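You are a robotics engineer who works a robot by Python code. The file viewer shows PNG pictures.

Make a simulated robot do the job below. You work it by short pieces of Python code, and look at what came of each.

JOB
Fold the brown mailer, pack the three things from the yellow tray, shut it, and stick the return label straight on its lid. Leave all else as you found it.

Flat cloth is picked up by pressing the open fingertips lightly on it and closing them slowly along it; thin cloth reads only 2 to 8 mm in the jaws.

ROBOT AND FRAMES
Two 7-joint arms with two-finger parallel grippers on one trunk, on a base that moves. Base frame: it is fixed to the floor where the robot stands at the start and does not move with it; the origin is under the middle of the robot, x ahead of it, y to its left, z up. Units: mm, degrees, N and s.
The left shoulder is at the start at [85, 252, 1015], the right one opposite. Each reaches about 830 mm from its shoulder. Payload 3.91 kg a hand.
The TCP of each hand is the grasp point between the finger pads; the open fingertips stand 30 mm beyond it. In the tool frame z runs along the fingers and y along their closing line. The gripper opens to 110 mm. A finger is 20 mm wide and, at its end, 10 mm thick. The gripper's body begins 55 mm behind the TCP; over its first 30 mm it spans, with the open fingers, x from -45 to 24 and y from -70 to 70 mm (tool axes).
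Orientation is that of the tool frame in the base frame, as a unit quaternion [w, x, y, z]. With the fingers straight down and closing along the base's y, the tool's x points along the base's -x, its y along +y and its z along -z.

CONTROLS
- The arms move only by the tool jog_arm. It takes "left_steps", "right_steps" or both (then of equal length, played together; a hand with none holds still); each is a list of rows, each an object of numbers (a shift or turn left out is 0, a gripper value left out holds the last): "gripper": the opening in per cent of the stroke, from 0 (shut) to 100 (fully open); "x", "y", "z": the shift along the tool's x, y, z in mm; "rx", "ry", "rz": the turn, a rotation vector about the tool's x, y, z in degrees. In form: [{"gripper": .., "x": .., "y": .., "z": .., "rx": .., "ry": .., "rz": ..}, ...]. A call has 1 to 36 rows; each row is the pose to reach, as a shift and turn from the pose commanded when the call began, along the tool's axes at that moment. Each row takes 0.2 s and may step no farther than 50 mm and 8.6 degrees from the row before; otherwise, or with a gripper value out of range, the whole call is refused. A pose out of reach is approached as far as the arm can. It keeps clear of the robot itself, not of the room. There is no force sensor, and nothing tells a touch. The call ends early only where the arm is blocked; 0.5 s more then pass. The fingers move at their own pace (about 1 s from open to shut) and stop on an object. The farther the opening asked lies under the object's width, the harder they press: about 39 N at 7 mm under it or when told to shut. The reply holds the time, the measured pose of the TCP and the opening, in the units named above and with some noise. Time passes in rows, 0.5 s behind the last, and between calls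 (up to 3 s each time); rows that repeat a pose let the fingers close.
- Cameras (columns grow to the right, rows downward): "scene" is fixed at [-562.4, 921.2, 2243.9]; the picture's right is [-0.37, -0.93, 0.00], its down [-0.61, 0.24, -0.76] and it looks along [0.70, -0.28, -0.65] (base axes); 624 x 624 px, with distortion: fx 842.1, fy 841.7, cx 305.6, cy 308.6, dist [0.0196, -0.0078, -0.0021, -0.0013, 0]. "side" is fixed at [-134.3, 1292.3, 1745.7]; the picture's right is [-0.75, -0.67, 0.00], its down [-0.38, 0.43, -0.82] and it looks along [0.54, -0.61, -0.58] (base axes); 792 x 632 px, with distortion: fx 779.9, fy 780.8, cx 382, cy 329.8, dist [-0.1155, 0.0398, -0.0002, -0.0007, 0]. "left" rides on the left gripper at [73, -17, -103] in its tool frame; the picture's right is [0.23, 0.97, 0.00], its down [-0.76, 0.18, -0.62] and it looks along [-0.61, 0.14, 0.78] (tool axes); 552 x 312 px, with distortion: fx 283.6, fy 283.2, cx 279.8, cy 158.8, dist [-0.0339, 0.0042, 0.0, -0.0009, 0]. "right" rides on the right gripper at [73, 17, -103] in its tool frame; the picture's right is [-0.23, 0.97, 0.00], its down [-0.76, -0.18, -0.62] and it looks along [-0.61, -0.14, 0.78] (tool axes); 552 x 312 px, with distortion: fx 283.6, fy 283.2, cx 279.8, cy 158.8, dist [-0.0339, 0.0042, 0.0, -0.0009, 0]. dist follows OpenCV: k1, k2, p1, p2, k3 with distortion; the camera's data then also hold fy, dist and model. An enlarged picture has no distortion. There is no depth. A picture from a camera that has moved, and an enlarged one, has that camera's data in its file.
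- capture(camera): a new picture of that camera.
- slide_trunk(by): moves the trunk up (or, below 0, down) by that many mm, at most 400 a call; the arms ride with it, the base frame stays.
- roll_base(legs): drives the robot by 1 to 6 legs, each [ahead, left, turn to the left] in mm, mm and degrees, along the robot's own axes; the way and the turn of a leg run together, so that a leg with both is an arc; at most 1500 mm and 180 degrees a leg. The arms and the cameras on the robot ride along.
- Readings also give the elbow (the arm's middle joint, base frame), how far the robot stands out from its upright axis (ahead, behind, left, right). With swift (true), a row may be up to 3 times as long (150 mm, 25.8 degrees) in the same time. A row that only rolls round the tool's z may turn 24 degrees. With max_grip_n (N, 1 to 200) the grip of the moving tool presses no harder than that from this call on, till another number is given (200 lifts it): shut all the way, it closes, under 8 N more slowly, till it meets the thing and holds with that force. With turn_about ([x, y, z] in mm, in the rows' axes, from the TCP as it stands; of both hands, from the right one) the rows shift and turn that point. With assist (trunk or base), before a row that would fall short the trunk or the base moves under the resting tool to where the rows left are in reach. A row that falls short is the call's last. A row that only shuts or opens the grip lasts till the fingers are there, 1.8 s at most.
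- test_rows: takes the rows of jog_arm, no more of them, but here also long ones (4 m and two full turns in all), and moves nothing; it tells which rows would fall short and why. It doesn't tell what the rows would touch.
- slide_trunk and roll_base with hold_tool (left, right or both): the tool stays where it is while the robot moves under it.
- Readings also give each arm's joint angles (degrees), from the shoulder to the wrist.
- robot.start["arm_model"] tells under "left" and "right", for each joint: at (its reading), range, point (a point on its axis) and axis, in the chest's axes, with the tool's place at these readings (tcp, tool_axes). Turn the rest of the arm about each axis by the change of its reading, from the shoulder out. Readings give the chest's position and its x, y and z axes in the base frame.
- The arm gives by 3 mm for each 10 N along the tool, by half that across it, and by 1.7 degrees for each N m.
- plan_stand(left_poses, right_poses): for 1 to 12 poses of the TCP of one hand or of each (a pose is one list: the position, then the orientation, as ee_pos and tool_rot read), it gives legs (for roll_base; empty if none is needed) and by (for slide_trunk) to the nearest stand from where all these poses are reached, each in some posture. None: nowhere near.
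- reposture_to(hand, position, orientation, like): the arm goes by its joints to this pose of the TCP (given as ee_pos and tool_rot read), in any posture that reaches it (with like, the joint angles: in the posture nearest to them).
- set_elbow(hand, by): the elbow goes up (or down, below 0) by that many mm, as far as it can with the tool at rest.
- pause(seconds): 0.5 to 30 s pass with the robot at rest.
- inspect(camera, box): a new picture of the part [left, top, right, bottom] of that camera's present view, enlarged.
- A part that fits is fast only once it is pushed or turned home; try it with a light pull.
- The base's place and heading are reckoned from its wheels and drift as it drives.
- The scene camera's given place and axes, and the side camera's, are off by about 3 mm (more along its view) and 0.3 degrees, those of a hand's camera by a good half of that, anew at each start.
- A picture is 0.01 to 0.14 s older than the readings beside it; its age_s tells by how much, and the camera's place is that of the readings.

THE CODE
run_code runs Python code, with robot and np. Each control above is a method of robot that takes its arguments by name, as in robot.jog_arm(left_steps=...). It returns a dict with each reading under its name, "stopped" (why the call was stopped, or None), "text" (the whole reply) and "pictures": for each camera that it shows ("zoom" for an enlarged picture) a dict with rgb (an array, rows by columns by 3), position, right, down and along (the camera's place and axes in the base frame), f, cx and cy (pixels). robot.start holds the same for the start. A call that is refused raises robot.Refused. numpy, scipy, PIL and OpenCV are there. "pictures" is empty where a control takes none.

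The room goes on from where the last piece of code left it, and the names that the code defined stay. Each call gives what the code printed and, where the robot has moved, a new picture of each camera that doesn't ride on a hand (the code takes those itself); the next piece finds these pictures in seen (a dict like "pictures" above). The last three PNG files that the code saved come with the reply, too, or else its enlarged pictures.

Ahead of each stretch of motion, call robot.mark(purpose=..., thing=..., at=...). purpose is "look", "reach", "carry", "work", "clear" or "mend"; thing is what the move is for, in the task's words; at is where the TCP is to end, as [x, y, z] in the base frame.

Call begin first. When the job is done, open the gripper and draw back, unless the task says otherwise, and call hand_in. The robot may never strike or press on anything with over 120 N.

Request:
begin()

```text
The code runs in /workdir/runs/start0.
time_s: 0.0
left_ee_pos: [415.7, 430.3, 994.8]
left_tool_rot: [0.0, -0.001, 1.0, 0.001]
left_opening: 110.0
left_joint angles: [23.5, 111.7, 27.2, 111.0, 115.2, -95.4, 29.6]
left_elbow: [135.5, 557.2, 1144.1]
right_ee_pos: [531.8, -9.6, 1000.8]
right_tool_rot: [0.0, 0.0, 1.0, 0.0]
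right_opening: 110.1
right_joint angles: [130.6, 6.8, -66.2, 77.0, -89.8, 115.0, -108.5]
right_elbow: [415.9, -264.3, 1058.0]
trunk travel left (down, up): [-275.0, 239.0]
robot x, y, heading: [1.5, -3.6, -0.1]
stands out: [579.0, 319.0, 633.0, 339.0]
chest position: [67.7, -1.0, 1026.8]
chest axes: [[0.82, 0.0, -0.5723], [0.0, 1.0, 0.0], [0.5723, 0.0, 0.82]]
at 0 s; pictures: scene, side
```

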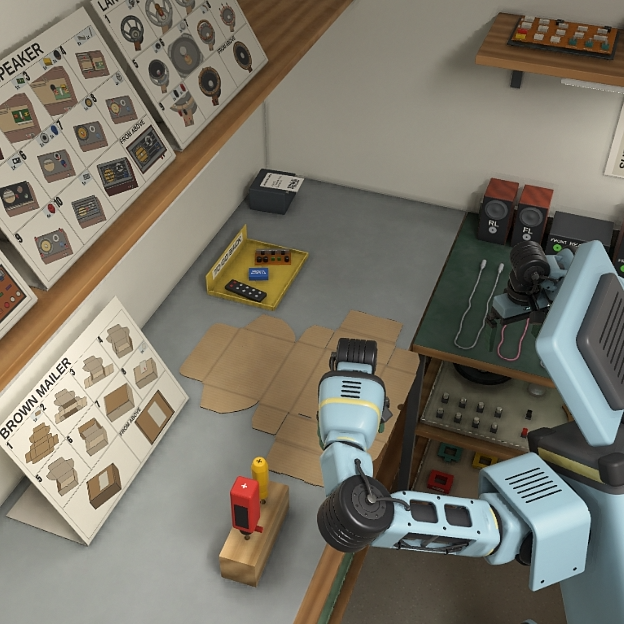

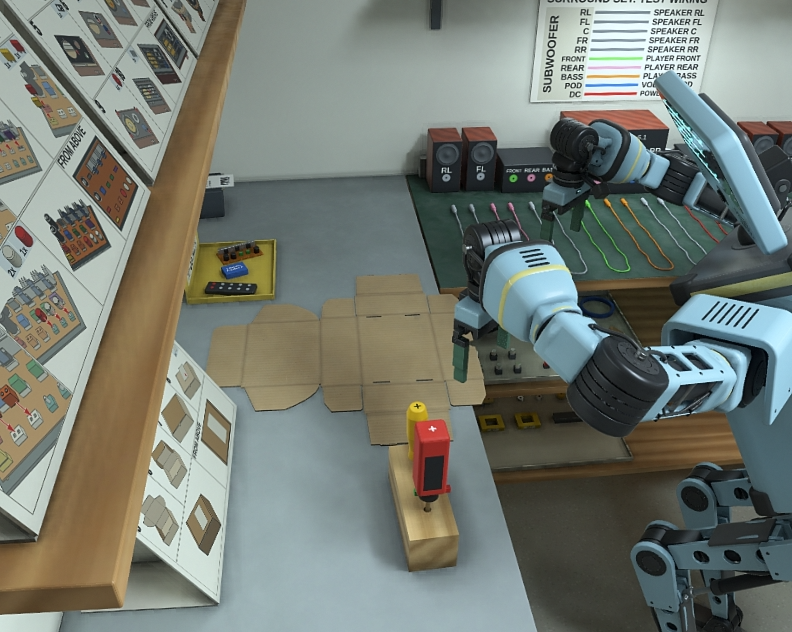

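```python
print(robot.start.keys())
print(robot.start['arm_model'])
import PIL.Image as I
def sv(p,n):
    I.fromarray(p['rgb']).save(n)
r=robot.inspect(camera='scene',box=[0,290,200,550]); sv(r['pictures']['zoom'],'a.png')
print(r['text'])
r=robot.inspect(camera='side',box=[195,255,495,455]); sv(r['pictures']['zoom'],'b.png')
r=robot.inspect(camera='scene',box=[190,160,340,320]); sv(r['pictures']['zoom'],'c.png')
```

```text
dict_keys(['stopped', 'text', 'time_s', 'left_ee_pos', 'left_tool_rot', 'left_opening', 'left_joint angles', 'left_elbow', 'right_ee_pos', 'right_tool_rot', 'right_opening', 'right_joint angles', 'right_elbow', 'trunk travel left (down, up)', 'robot x, y, heading', 'stands out', 'chest position', 'chest axes', 'pictures', 'arm_model'])
{'left': {'at': [23.46, 111.67, 27.2, 110.98, 115.16, -95.41, 29.56], 'range': [[-66.0, 170.0], [-23.0, 147.0], [-147.0, 147.0], [2.0, 144.0], [-164.0, 164.0], [-115.0, 115.0], [-172.0, 172.0]], 'point': [[20.0, 182.0, 0.0], [20.0, 252.0, 0.0], [5.3, 344.8, 33.8], [-9.5, 556.2, 135.0], [57.9, 532.2, 208.8], [195.0, 429.8, 328.6], [226.5, 429.8, 283.5]], 'axis': [[0.0, -1.0, 0.0], [0.9174, 0.0, 0.398], [0.147, -0.9294, -0.3387], [0.7483, 0.3284, -0.5763], [-0.6566, 0.4904, -0.5731], [-0.4037, -0.8703, -0.2822], [-0.5725, -0.0003, 0.8199]], 'slides': [False, False, False, False, False, False, False], 'tcp': [303.8, 429.9, 172.8], 'tool_axes': [[-0.8199, -0.0009, -0.5725], [-0.0009, 1.0, -0.0003], [0.5725, 0.0003, -0.8199]]}, 'right': {'at': [130.58, 6.79, -66.21, 77.04, -89.85, 115.05, -108.53], 'range': [[-66.0, 170.0], [-23.0, 147.0], [-147.0, 147.0], [2.0, 144.0], [-164.0, 164.0], [-115.0, 115.0], [-172.0, 172.0]], 'point': [[20.0, -182.0, 0.0], [20.0, -252.0, 0.0], [95.3, -263.8, 64.5], [265.6, -264.1, 226.3], [288.2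, -189.2, 292.9], [286.8, -9.8, 399.9], [318.3, -9.8, 354.8]], 'axis': [[0.0, -1.0, 0.0], [0.6505, 0.0, -0.7595], [0.7542, -0.1182, 0.6459], [-0.6314, -0.4006, 0.664], [-0.0066, 0.859, 0.512], [-0.7771, 0.3178, -0.5432], [0.5729, 0.0, -0.8196]], 'slides': [False, False, False, False, False, False, False], 'tcp': [395.7, -9.8, 244.2], 'tool_axes': [[-0.8196, 0.0, -0.5729], [0.0, 1.0, 0.0], [0.5729, 0.0, -0.8196]]}}
2.40 times; it has an f, cx and cy of its own
at 0 s; pictures: a.png, b.png, c.png
```

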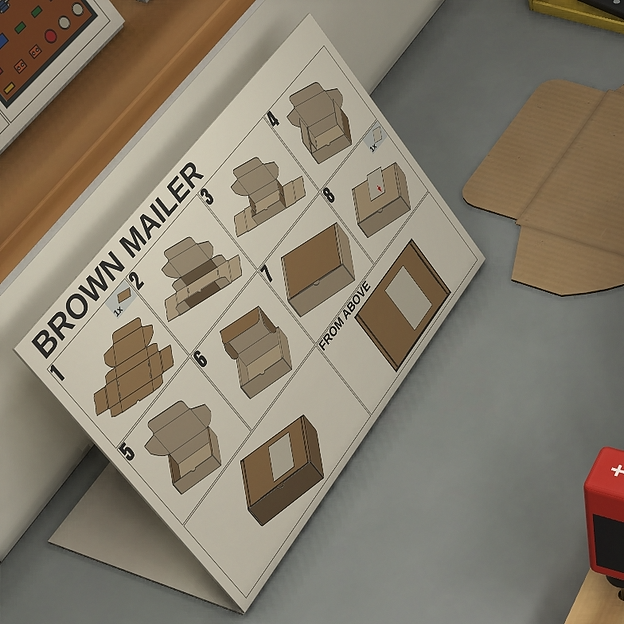

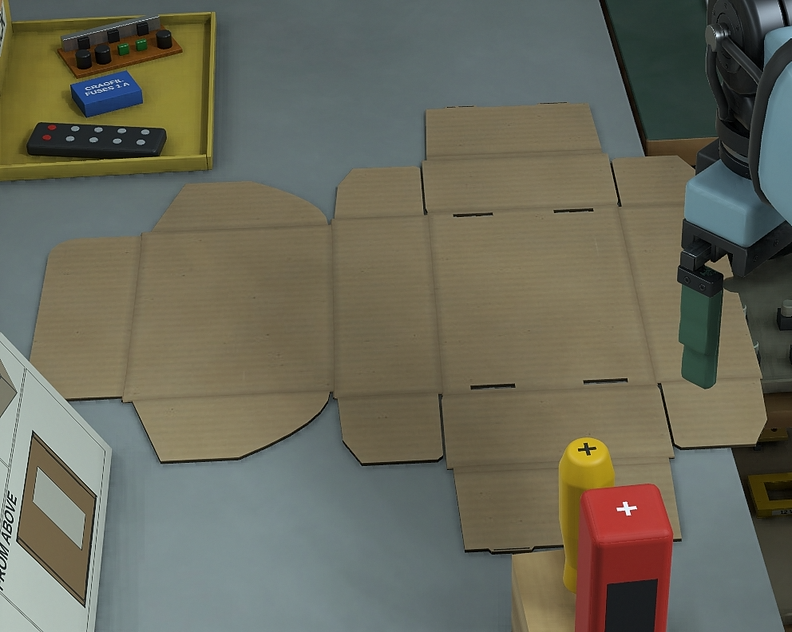

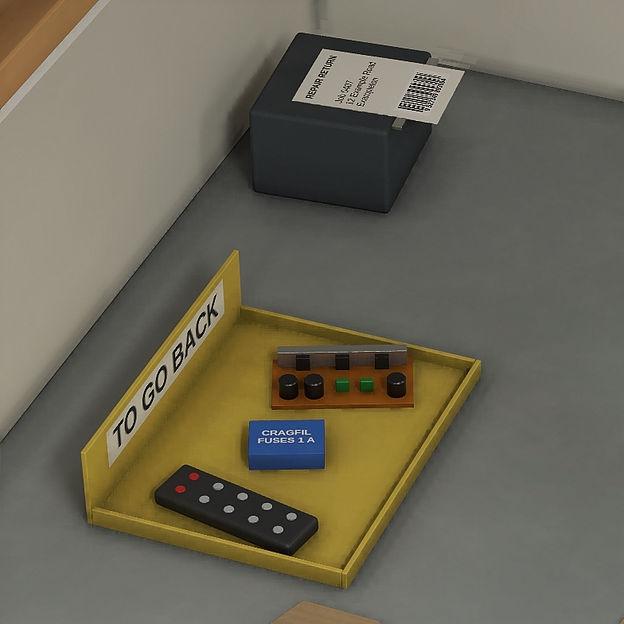

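```python
import cv2
def zoom(cam,box,n=None):
    r=robot.inspect(camera=cam,box=box); p=r['pictures']['zoom']
    if n: sv(p,n)
    return p
za=zoom('scene',[10,380,115,485],'a.png')
zb=zoom('scene',[65,315,170,420],'b.png')
zc=zoom('scene',[70,375,180,520],'c.png')
print(za.keys(), za['rgb'].shape)
```

```text
dict_keys(['position', 'right', 'down', 'along', 'f', 'cx', 'cy', 'age_s', 'rgb']) (624, 624, 3)
at 0 s; pictures: a.png, b.png, c.png
```

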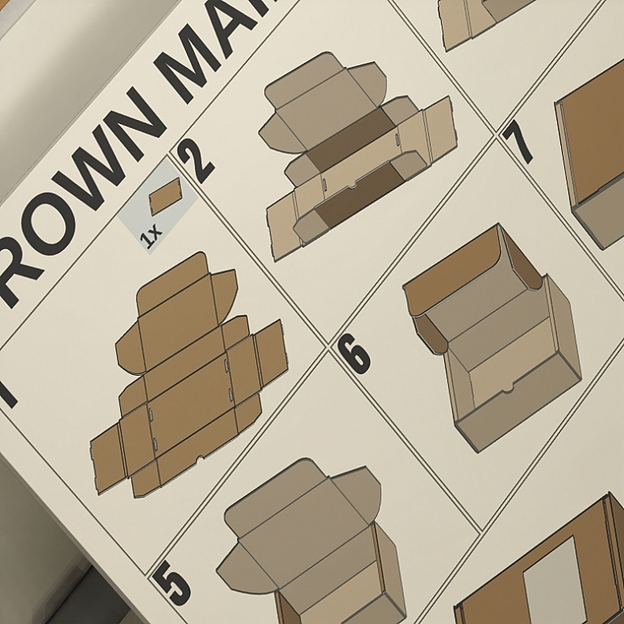

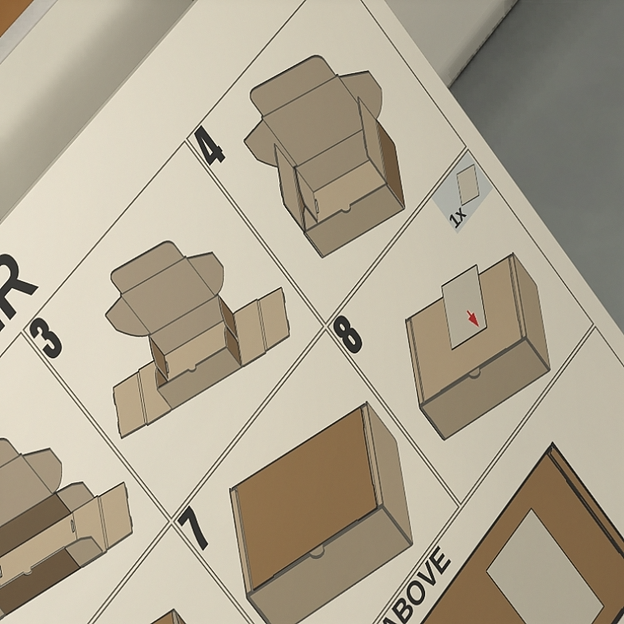

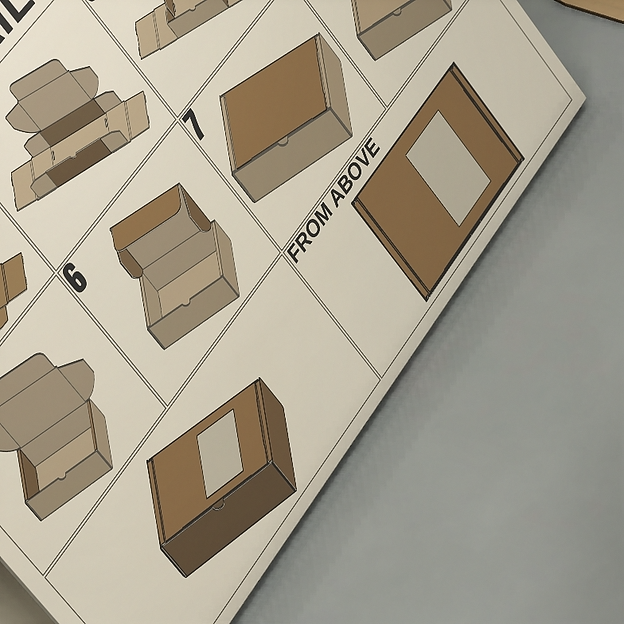

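```python
def cap(cam,n=None):
    r=robot.capture(camera=cam); p=r['pictures'][cam]
    if n: sv(p,n)
    return p
pl=cap('left','a.png'); pr=cap('right','b.png')
print({k:v for k,v in pl.items() if k!='rgb'})
print({k:v for k,v in robot.start['pictures']['side'].items() if k!='rgb'})
```

```text
{'position': array([ 343.6,  412.8, 1096.9]), 'right': array([-2.276e-01,  9.737e-01,  2.000e-04]), 'down': array([0.7612, 0.1778, 0.6236]), 'along': array([ 0.6072,  0.1421, -0.7817]), 'f': 283.6, 'cx': 279.8, 'cy': 158.8, 'fy': 283.2, 'dist': array([-0.0339,  0.0042,  0.    , -0.0009,  0.    ]), 'model': 'radial', 'age_s': 0.022}
{'position': array([-134.3, 1292.3, 1745.7]), 'right': array([-0.7465, -0.6654,  0.    ]), 'down': array([-0.3831,  0.4298, -0.8176]), 'along': array([ 0.5441, -0.6103, -0.5758]), 'f': 779.9, 'cx': 382.0, 'cy': 329.8, 'fy': 780.8, 'dist': array([-0.1155,  0.0398, -0.0002, -0.0007,  0.    ]), 'model': 'radial', 'age_s': 0.046}
at 0 s; pictures: a.png, b.png
```

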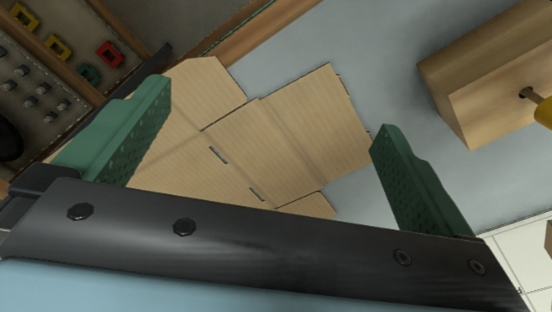

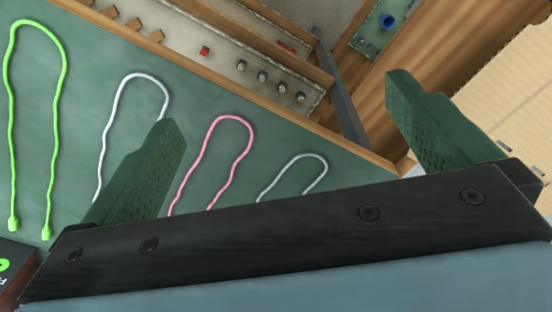

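```python
def ray(p,u,v):
    fy=p.get('fy',p['f'])
    if 'dist' in p and p['dist'] is not None:
        K=np.array([[p['f'],0,p['cx']],[0,fy,p['cy']],[0,0,1.]])
        x,y=cv2.undistortPoints(np.array([[[u,v]]],float),K,np.array(p['dist'],float))[0,0]
    else:
        x,y=(u-p['cx'])/p['f'],(v-p['cy'])/fy
    d=x*np.array(p['right'])+y*np.array(p['down'])+np.array(p['along'])
    return np.array(p['position'],float),d/np.linalg.norm(d)
def proj(p,P):
    P=np.atleast_2d(np.array(P,float))-np.array(p['position'])
    c=np.stack([P@np.array(p['right']),P@np.array(p['down']),P@np.array(p['along'])],1)
    x,y=c[:,0]/c[:,2],c[:,1]/c[:,2]
    if 'dist' in p and p['dist'] is not None:
        k1,k2,p1,p2,k3=p['dist']; r2=x*x+y*y; k=1+k1*r2+k2*r2**2+k3*r2**3
        x,y=x*k+2*p1*x*y+p2*(r2+2*x*x), y*k+p1*(r2+2*y*y)+2*p2*x*y
    return np.stack([x*p['f']+p['cx'],y*p.get('fy',p['f'])+p['cy']],1)
def onz(p,u,v,z):
    o,d=ray(p,u,v); return o+d*(z-o[2])/d[2]
def tri(*obs):
    A=np.zeros((3,3));b=np.zeros(3);R=[]
    for p,u,v in obs:
        o,d=ray(p,u,v);M=np.eye(3)-np.outer(d,d);A+=M;b+=M@o;R.append((o,M))
    X=np.linalg.solve(A,b)
    return X,[round(float(np.linalg.norm(M@(X-o))),1) for o,M in R]
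np.set_printoptions(precision=1,suppress=True,linewidth=150)
s1=zoom('scene',[170,290,430,500],'a.png')
d1=zoom('side',[200,265,350,425],'b.png')
d2=zoom('side',[335,265,495,455],'c.png')
for p in (s1,d1,d2): print({k:v for k,v in p.items() if k!='rgb'},p['rgb'].shape)
```

```text
{'position': array([-562.4,  921.2, 2243.9]), 'right': array([-0.4, -0.9,  0. ]), 'down': array([-0.6,  0.2, -0.8]), 'along': array([ 0.7, -0.3, -0.7]), 'f': 2021.3, 'cx': 325.1, 'cy': 104.3, 'age_s': 0.035} (624, 624, 3)
{'position': array([-134.3, 1292.3, 1745.7]), 'right': array([-0.7, -0.7,  0. ]), 'down': array([-0.4,  0.4, -0.8]), 'along': array([ 0.5, -0.6, -0.6]), 'f': 3063.1, 'cx': 818.9, 'cy': 255.8, 'age_s': 0.046} (632, 792, 3)
{'position': array([-134.3, 1292.3, 1745.7]), 'right': array([-0.7, -0.7,  0. ]), 'down': array([-0.4,  0.4, -0.8]), 'along': array([ 0.5, -0.6, -0.6]), 'f': 2585.6, 'cx': 285.6, 'cy': 215.3, 'age_s': 0.046} (632, 792, 3)
at 0 s; pictures: a.png, b.png, c.png
```

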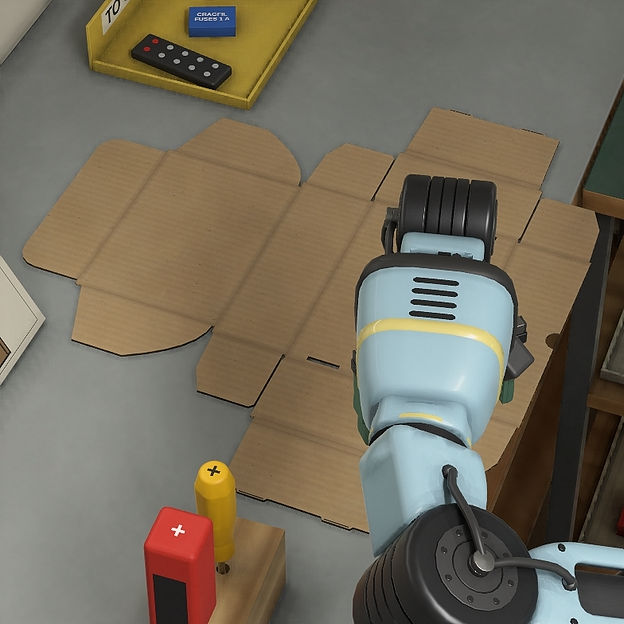

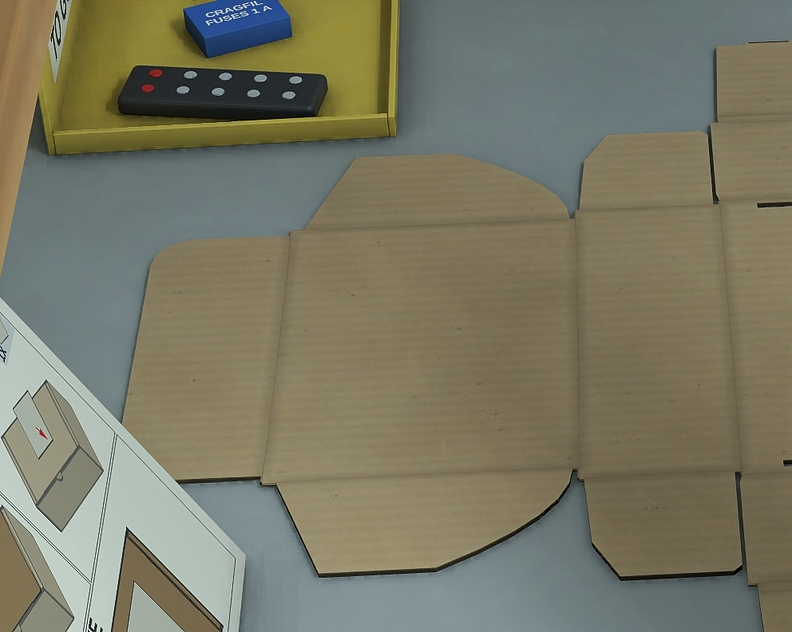

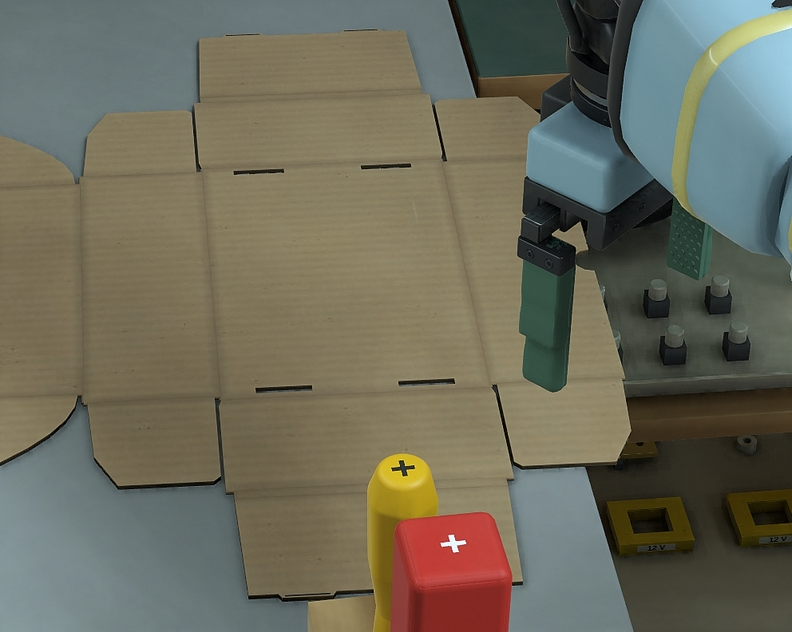

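```python
np.set_printoptions(precision=1,suppress=True,linewidth=150)
pairs={
'lidflapL a':((s1,71,339),(d1,319,573)),
'lidflapL b':((s1,123,354),(d1,437,569)),
'lidflapR a':((s1,224,118),(d1,356,157)),
'lid front L':((s1,77,285),(d1,260,483)),
'lid front R':((s1,167,151),(d1,291,231)),
'inner R back':((s1,434,107),(d2,199,38)),
'inner R front':((s1,559,140),(d2,406,31)),
'inner L back':((s1,236,491),(d2,248,595)),
'earL corner':((s1,197,390),(d2,118,485)),
'slotLb a':((s1,307,358),(d2,256,390)),
'slotLb b':((s1,339,367),(d2,312,388)),
}
for k,v in pairs.items(): print(k,*tri(*v))
```

```text
lidflapL a [719.8 669.5 846.8] [1.3, 1.3]
lidflapL b [687.6 629.1 842.2] [1.8, 1.8]
lidflapR a [967.5 431.3 843. ] [1.4, 1.4]
lid front L [791.  643.7 842.6] [0.2, 0.2]
lid front R [933.2 505.1 849. ] [1.8, 1.8]
inner R back [902.5 218.4 842.7] [1.6, 1.6]
inner R front [804.  119.9 844.3] [2.5, 2.5]
inner L back [525.1 578.  817.9] [4.5, 4.5]
earL corner [620.  579.8 844.5] [0.8, 0.8]
slotLb a [619.2 472.6 844.6] [1.0, 1.0]
slotLb b [599.3 448.6 842.6] [1.3, 1.3]
at 0 s; pictures: none, as the robot has not moved
```

```python
def ortho(p,org,ang,z,xr,yr,s=1.0):
    # frame: U axis (right in image), V axis (up in image)
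    a=np.radians(ang); V=np.array([np.cos(a),np.sin(a),0]); U=np.array([np.sin(a),-np.cos(a),0])
    us=np.arange(xr[0],xr[1],1/s); vs=np.arange(yr[1],yr[0],-1/s)
    uu,vv=np.meshgrid(us,vs)
    P=np.array([org[0],org[1],z])+uu.reshape(-1,1)*U+vv.reshape(-1,1)*V
    q=proj(p,P).astype(np.float32)
    im=cv2.remap(p['rgb'],q[:,0].reshape(uu.shape),q[:,1].reshape(uu.shape),cv2.INTER_CUBIC)
    return im
def grid(im,xr,yr,s,step=50):
    im=im.copy()
    for u in np.arange(np.ceil(xr[0]/step)*step,xr[1],step):
        x=int(round((u-xr[0])*s)); cv2.line(im,(x,0),(x,8),(255,0,0),1); cv2.putText(im,str(int(u)),(x-12,20),0,0.35,(255,0,0),1)
        for v in np.arange(np.ceil(yr[0]/step)*step,yr[1],step):
            y=int(round((yr[1]-v)*s)); cv2.drawMarker(im,(x,y),(255,0,0),cv2.MARKER_CROSS,5,1)
    for v in np.arange(np.ceil(yr[0]/step)*step,yr[1],step):
        y=int(round((yr[1]-v)*s)); cv2.putText(im,str(int(v)),(2,y+4),0,0.35,(255,0,0),1)
    return im
# slot centres
for uv in [(234,172),(284,171),(361,167),(411,165),(256,390),(312,388),(399,383),(454,381)]:
    print(onz(d2,*uv,844))
full_scene=robot.start['pictures']['scene']; full_side=robot.start['pictures']['side']
d3=zoom('side',[195,255,495,455])
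xr=(-350,350);yr=(-250,500)
I.fromarray(grid(ortho(d3,(655,345),45,844,xr,yr,1.3),xr,yr,1.3)).save('a.png')
I.fromarray(grid(ortho(s1,(655,345),45,844,xr,yr,1.3),xr,yr,1.3)).save('b.png')
xr=(-700,900);yr=(-700,700)
I.fromarray(grid(ortho(full_scene,(655,345),45,844,xr,yr,.6),xr,yr,.6,100)).save('c.png')
```

```text
[772.7 323.  844. ]
[750.3 301.6 844. ]
[717.5 266.4 844. ]
[695.7 244.  844. ]
[618.4 472.6 844. ]
[596.4 450.7 844. ]
[563.3 415.3 844. ]
[541.7 393.6 844. ]
at 0 s; pictures: a.png, b.png, c.png
```

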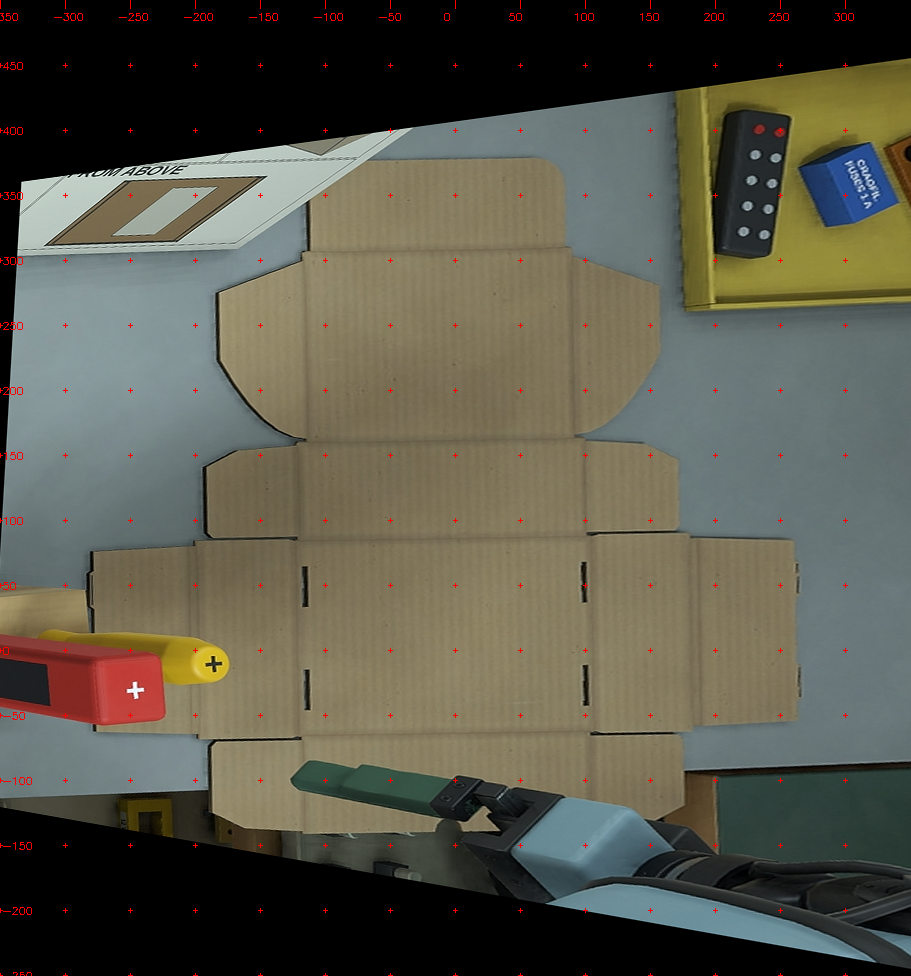

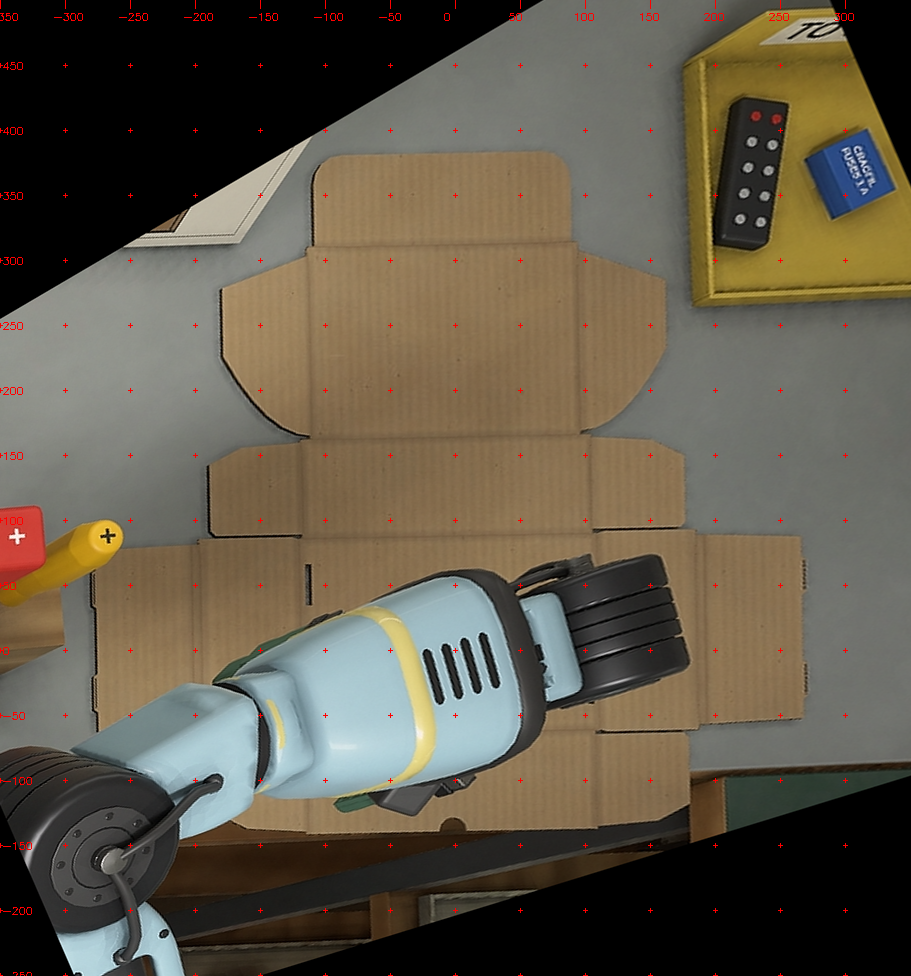

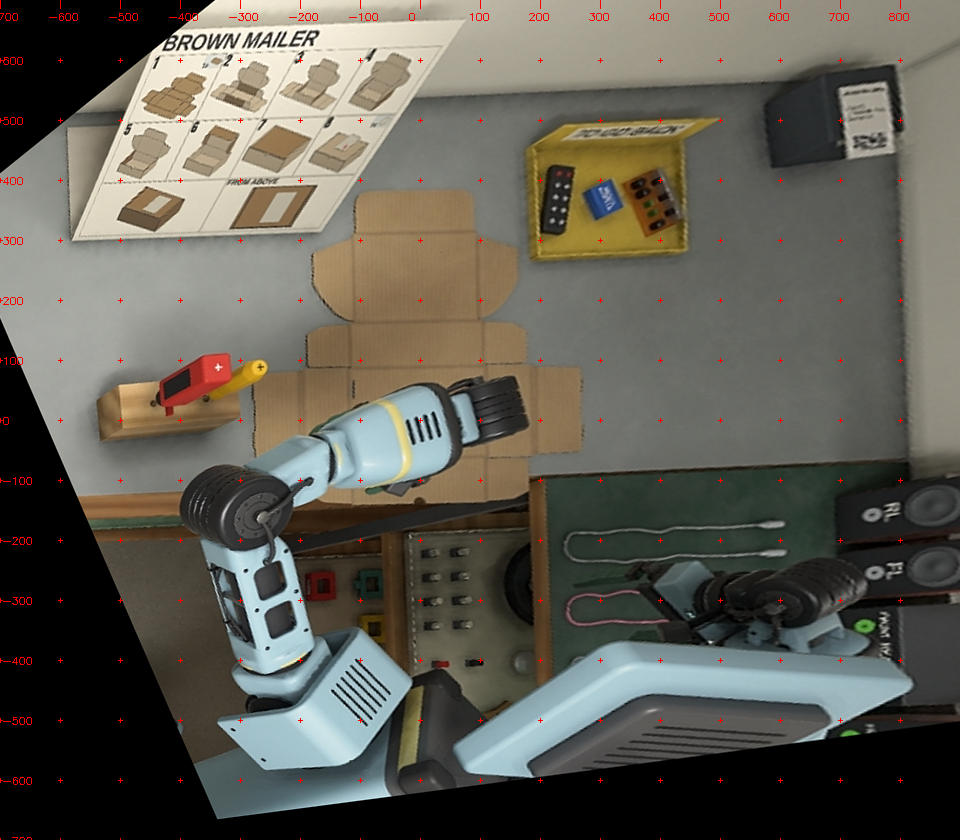

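```python
e1=zoom('side',[235,365,365,425],'a.png')
e2=zoom('side',[360,385,490,460],'b.png')
e3=zoom('scene',[255,410,360,500],'c.png')
```

```text
at 0 s; pictures: a.png, b.png, c.png
```

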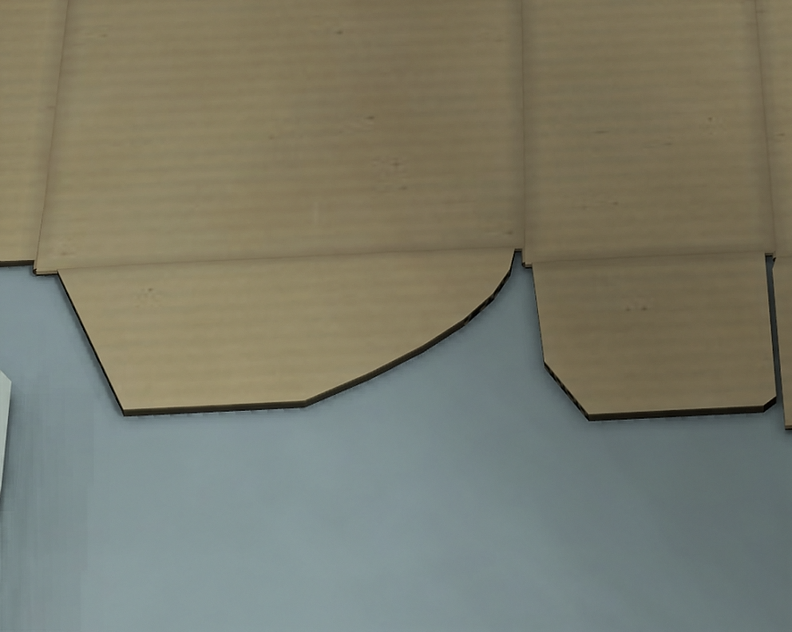

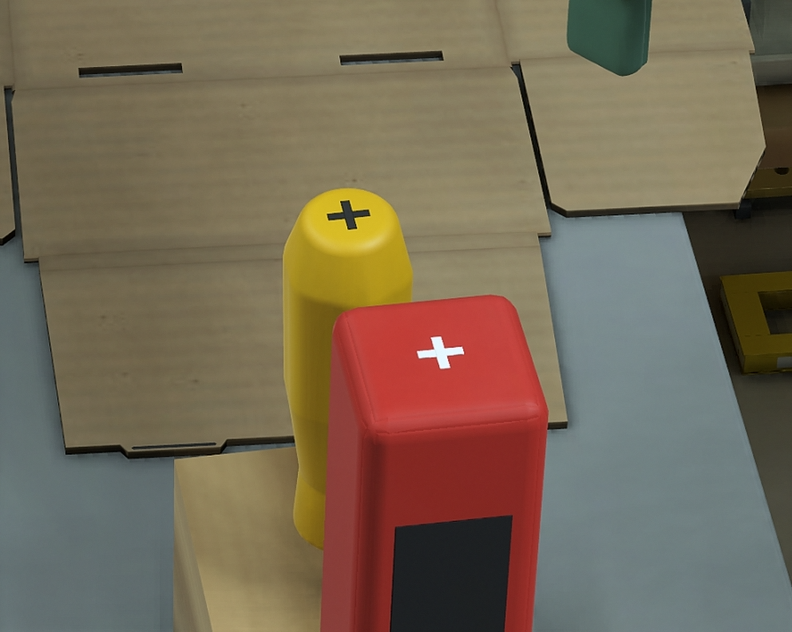

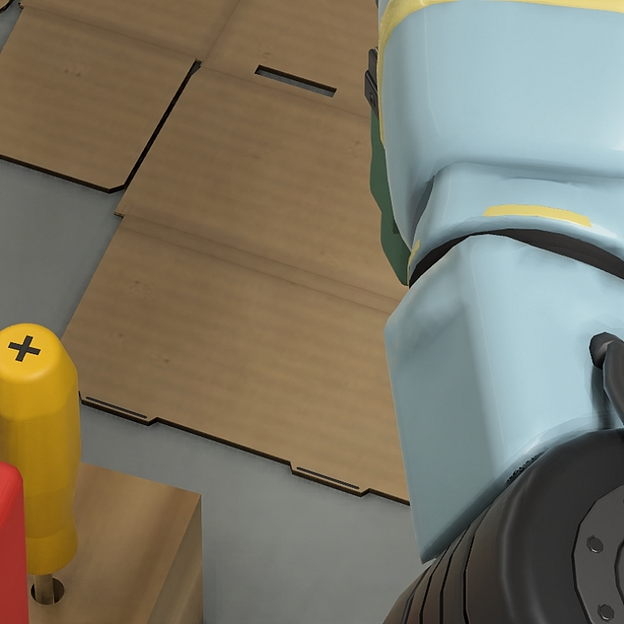

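```python
h1=zoom('left',[170,45,380,225],'a.png')
l1=zoom('scene',[230,145,330,225],'b.png')
l2=zoom('side',[170,150,280,235],'c.png')
```

```text
at 0 s; pictures: a.png, b.png, c.png
```

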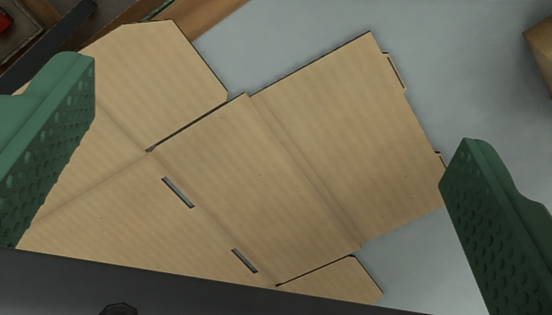

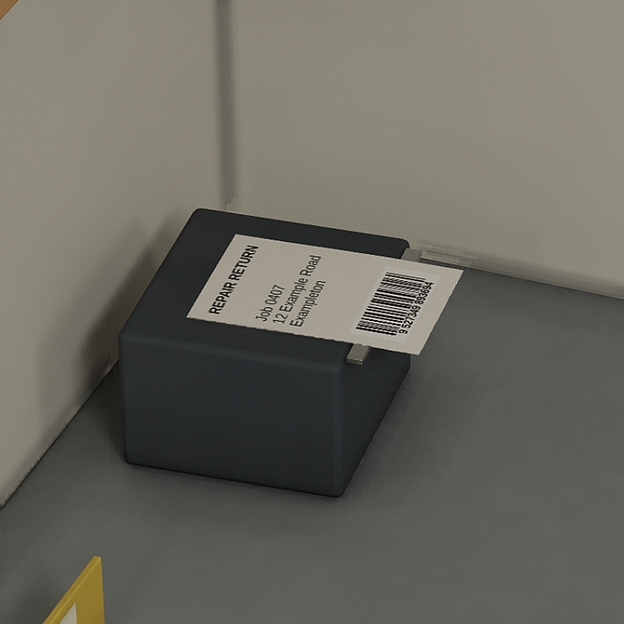

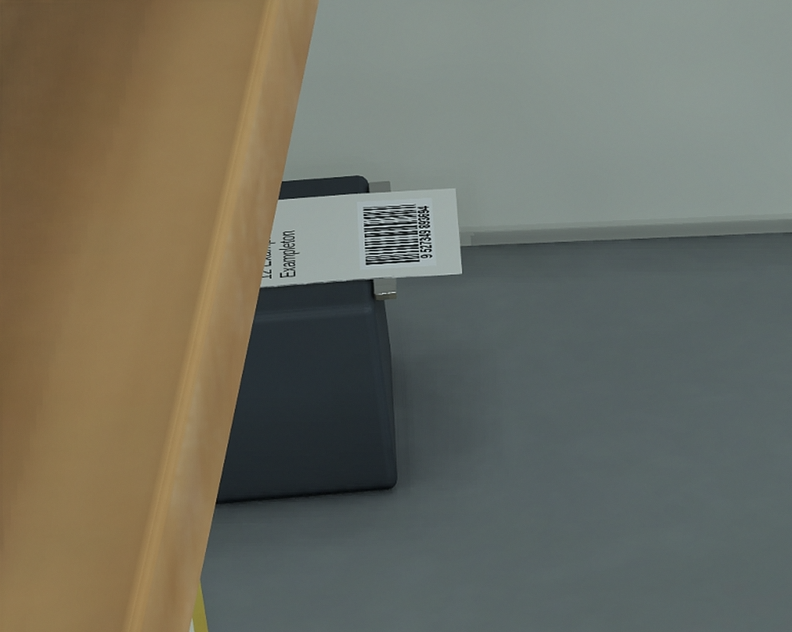

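```python
ANG=46.0
a=np.radians(ANG); Vx=np.array([np.cos(a),np.sin(a),0]); Ux=np.array([np.sin(a),-np.cos(a),0]); Zx=np.array([0,0,1.])
ORG=np.array([657.5,358.0,0])
RB=np.stack([Ux,Vx,Zx],1)   # bench->base
def B(P): return (np.array(P,float)-ORG)@RB
def W(p): return np.array(p,float)@RB.T+ORG
def T(name,*obs):
    X,e=tri(*obs); print(name,B(X),e); return B(X)
T('label front R',(l1,463,269),(l2,456,188))
T('label front L',(l1,420,355),(l2,462,274))
T('disp bottom FL',(l1,341,497),(l2,396,488))
for uv in [(236,235),(187,317),(420,355),(463,269)]: print(B(onz(l1,*uv,925)))
T('slot L back a',(e3,259,66),(e2,79,68),(h1,257,270))
T('slot L back b',(e3,336,90),(e2,181,63),(h1,237,248))
T('inner L front corner',(e2,567,423),(h1,370,31))
T('outer L front corner',(e2,550,233),(h1,246,93))
T('outer L back corner',(e2,24,259),(e3,114,213))
T('yellow top',(e2,348,215),(e3,24,349))
T('red top',(e2,440,352),(s1,178,530))
T('block corner',(e2,175,459),(e3,200,494))
T('green corner',(s1,583,192),(d2,479,77))
print('robot',B([0,0,0]))
g1=zoom('scene',[380,190,560,400],'a.png')
g2=zoom('side',[395,160,695,500],'b.png')
g3=zoom('scene',[250,400,624,624],'c.png')
```

```text
label front R [693.2 371.4 916.4] [3.6, 3.6]
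label front L [620.9 363.2 914.5] [3.0, 3.0]
disp bottom FL [594.7 392.6 844.1] [3.4, 3.4]
[672.1 480.7 925. ]
[598.2 472.1 925. ]
[609.8 360.  925. ]
[685.3 370.  925. ]
slot L back a [-88.4  56.6 826.9] [5.7, 3.3, 4.0]
slot L back b [-91.9  24.8 830.5] [4.7, 2.4, 3.5]
inner L front corner [-251.7  -72.   826.2] [0.6, 0.6]
outer L front corner [-172.5  -79.1  827.5] [0.4, 0.4]
outer L back corner [-189.6   77.   843. ] [0.7, 0.7]
yellow top [-394.2   11.  1030.8] [0.4, 0.4]
red top [-474.1    0.9 1060.3] [0.4, 0.4]
block corner [-237.5   27.6  787.4] [15.9, 15.9]
green corner [ 212.2 -112.8  839.9] [0.0, 0.0]
robot [-224.3 -714.3    0. ]
at 0 s; pictures: a.png, b.png, c.png
```

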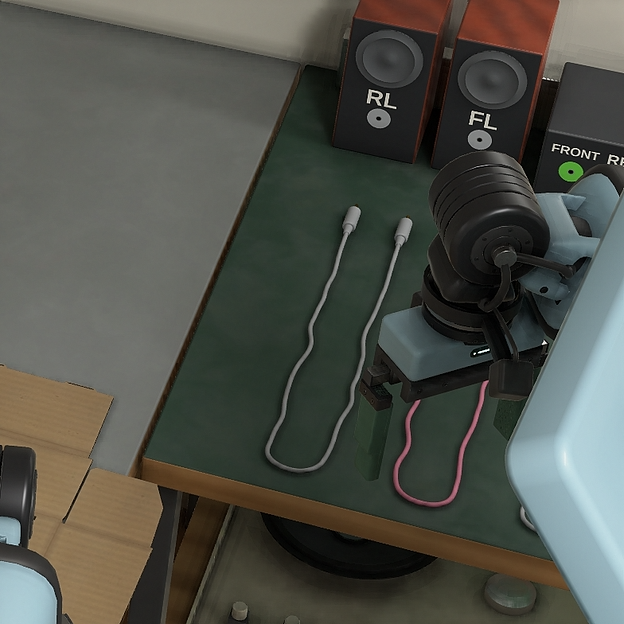

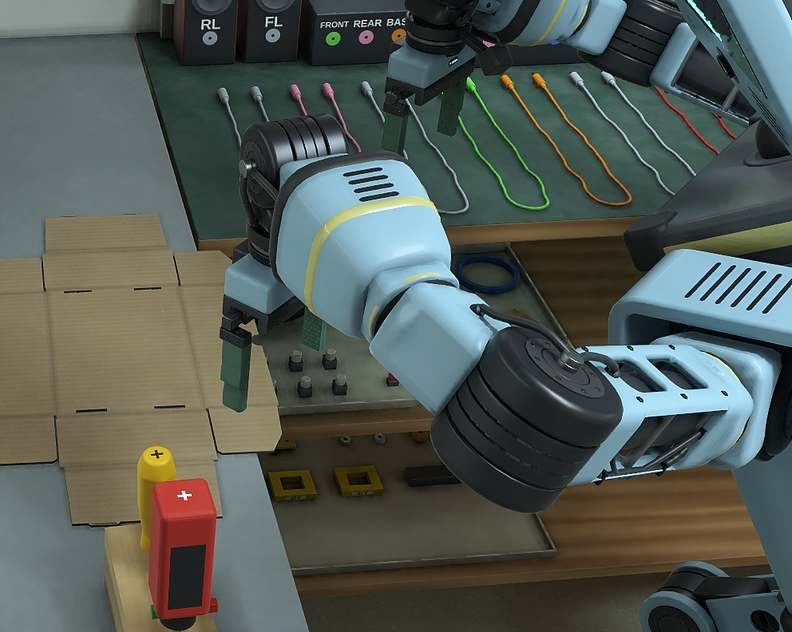

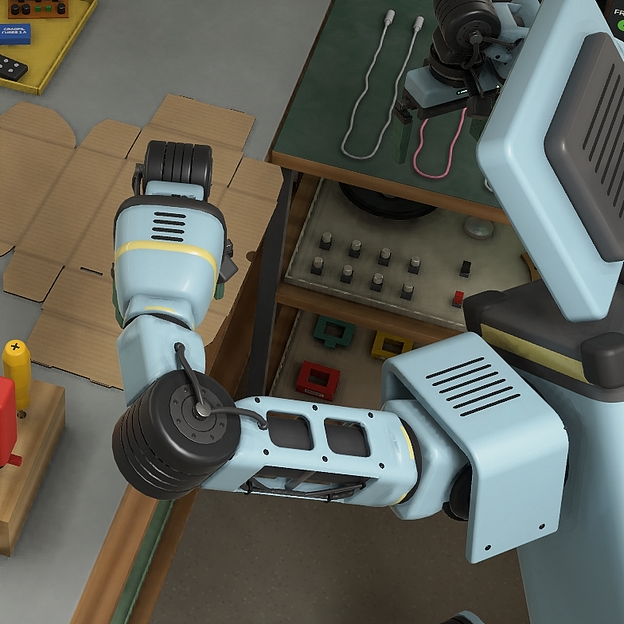

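```python
print({k:v for k,v in h1.items() if k!='rgb'},h1['rgb'].shape)
print(B(onz(h1,370,31,844)),B(onz(e2,567,423,844)),B(onz(pl,331,62,844)))
print(B(onz(h1,257,270,844)),B(onz(e2,79,68,844)),B(onz(e3,259,66,844)))
print({k:v for k,v in e2.items() if k!='rgb'},e2['rgb'].shape)
def OB(p,z,xr,yr,s,step=50): return grid(ortho(p,ORG[:2],ANG,z,xr,yr,s),xr,yr,s,step)
xr=(-330,0);yr=(-200,150)
I.fromarray(np.hstack([OB(pl,844,xr,yr,1.5),OB(h1,844,xr,yr,1.5)])).save('a.png')
I.fromarray(np.hstack([OB(d3,844,xr,yr,1.5),OB(s1,844,xr,yr,1.5)])).save('b.png')
```

```text
{'position': array([ 343.6,  412.8, 1096.9]), 'right': array([-0.2,  1. ,  0. ]), 'down': array([0.8, 0.2, 0.6]), 'along': array([ 0.6,  0.1, -0.8]), 'f': 490.6, 'cx': 284.1, 'cy': 199.0, 'age_s': 0.022} (315, 552, 3)
[-252.2  -78.5  844. ] [-271.   -68.7  844. ] [-253.8  -77.9  844. ]
[-100.8   36.8  844. ] [-106.    55.3  844. ] [-103.5   56.2  844. ]
{'position': array([-134.3, 1292.3, 1745.7]), 'right': array([-0.7, -0.7,  0. ]), 'down': array([-0.4,  0.4, -0.8]), 'along': array([ 0.5, -0.6, -0.6]), 'f': 4727.6, 'cx': 133.5, 'cy': -247.8, 'age_s': 0.046} (632, 792, 3)
at 0 s; pictures: a.png, b.png
```

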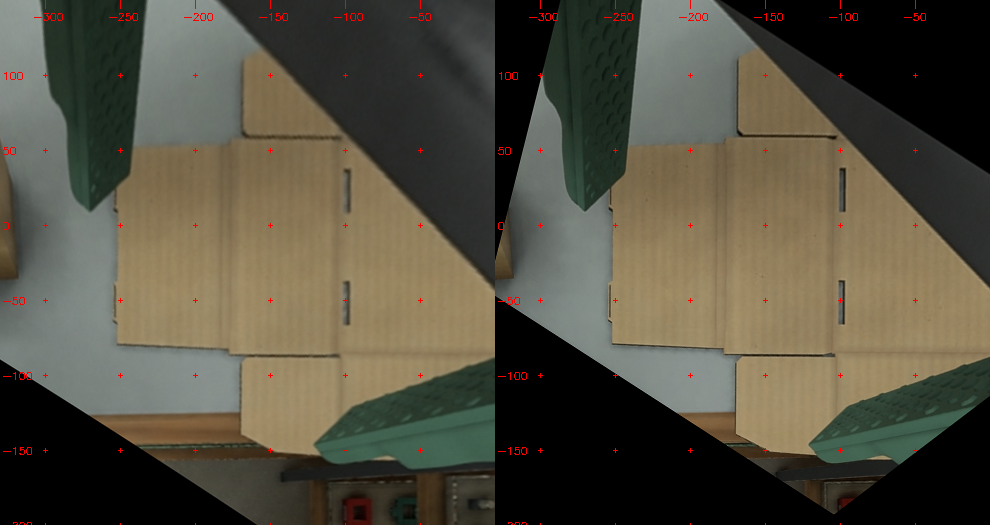

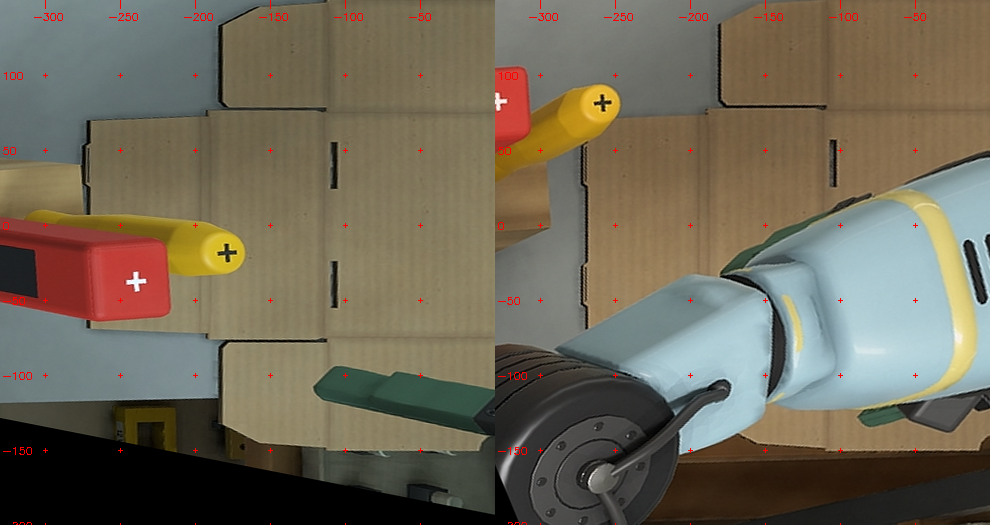

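```python
from scipy.optimize import least_squares
from scipy.spatial.transform import Rotation as Rot
def corr(p,c):
    q=dict(p); R=Rot.from_rotvec(np.radians(c[3:6])).as_matrix()
    q['position']=np.array(p['position'])+c[:3]
    for k in('right','down','along'): q[k]=R@np.array(p[k])
    return q
OBS=[ # list of (onplane, [(cam,pic,u,v)...])
(1,[('sc',s1,71,339),('sd',d1,319,573)]),
(1,[('sc',s1,123,352),('sd',d1,437,567)]),
(1,[('sc',s1,224,118),('sd',d1,356,157)]),
(1,[('sc',s1,77,284),('sd',d1,260,483)]),
(1,[('sc',s1,434,107),('sd',d2,199,38)]),
(1,[('sc',s1,559,140),('sd',d2,406,31)]),
(1,[('sc',e3,256,69),('sd',e2,79,72),('h',h1,256,272)]),
(1,[('sc',e3,334,93),('sd',e2,181,68),('h',h1,234,250)]),
(1,[('sd',e2,340,60),('h',h1,193,207)]),
(1,[('sd',e2,442,55),('h',h1,164,179)]),
(1,[('sd',e2,567,423),('h',h1,370,31)]),
(1,[('sd',e2,550,233),('h',h1,246,93)]),
(1,[('sc',e3,114,213),('sd',e2,24,259),('h',h1,362,250)]),
(1,[('sd',e2,741,204),('h',h1,172,21)]),
(1,[('sd',e2,765,148),('h',h1,121,26)]),
(0,[('sc',l1,463,269),('sd',l2,456,188)]),
(0,[('sc',l1,420,355),('sd',l2,462,274)]),
(0,[('sd',e2,348,215),('sc',e3,24,349)]),
(0,[('sd',e2,440,352),('sc',s1,178,530)]),
]
def fit(OBS):
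    X0=[tri(*[(p,u,v) for _,p,u,v in o])[0] for _,o in OBS]
    cams=['sc','sd','h']; sig={'sc':[3,3,3,.3,.3,.3],'sd':[3,3,3,.3,.3,.3],'h':[1.7,1.7,1.7,.2,.2,.2]}
    def res(x):
        C={c:x[6*i:6*i+6] for i,c in enumerate(cams)}; z=x[18]; X=x[19:].reshape(-1,3); r=[]
        for c in cams: r+=list(C[c]/sig[c])
        for (pl_,o),P in zip(OBS,X):
            if pl_: r.append((P[2]-z)/0.2)
            for c,p,u,v in o:
                q=corr(p,C[c]); oo,d=ray(q,u,v); e=(P-oo)-d*((P-oo)@d); r+=list(e/0.6)
        return np.array(r)
    x0=np.concatenate([np.zeros(18),[830],np.ravel(X0)])
    s=least_squares(res,x0,loss='soft_l1'); cov=np.linalg.inv(s.jac.T@s.jac)
    return s,cov
s,cov=fit(OBS)
np.set_printoptions(precision=2)
print(s.x[:18].reshape(3,6),s.x[18],np.sqrt(cov[18,18]),s.cost)
print(B(s.x[19:].reshape(-1,3)))
CS={'scene':s.x[:6].copy(),'side':s.x[6:12].copy()}
Z0=s.x[18]
xr=(-300,320);yr=(-190,420)
I.fromarray(OB(corr(d3,CS['side']),Z0,xr,yr,1.6)).save('a.png')
I.fromarray(OB(corr(s1,CS['scene']),Z0,xr,yr,1.6)).save('b.png')
```

```text
[[-0.38 -1.55  0.59  0.    0.01 -0.24]
 [ 0.32  0.59 -1.59  0.09 -0.11  0.02]
 [ 0.02  0.26  0.27 -0.04 -0.02  0.01]] 823.5037132021024 2.5337819232543164 16.179827011650882
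[[-147.6   273.85  823.53]
 [-145.23  220.52  823.5 ]
 [ 198.36  272.68  823.49]
 [ -80.49  304.01  823.48]
 [ 300.06   70.71  823.49]
 [ 298.82  -70.76  823.52]
 [ -84.88   57.21  823.49]
 [ -85.16   25.92  823.54]
 [ -85.53  -23.97  823.5 ]
 [ -85.2   -55.17  823.53]
 [-251.23  -69.81  823.49]
 [-170.62  -76.75  823.5 ]
 [-169.86   79.2   823.51]
 [-161.78 -134.87  823.51]
 [-136.18 -147.5   823.48]
 [ 732.48  377.78  896.06]
 [ 658.49  369.46  894.22]
 [-380.69   11.51 1016.9 ]
 [-462.12    1.37 1047.29]]
at 0 s; pictures: a.png, b.png
```

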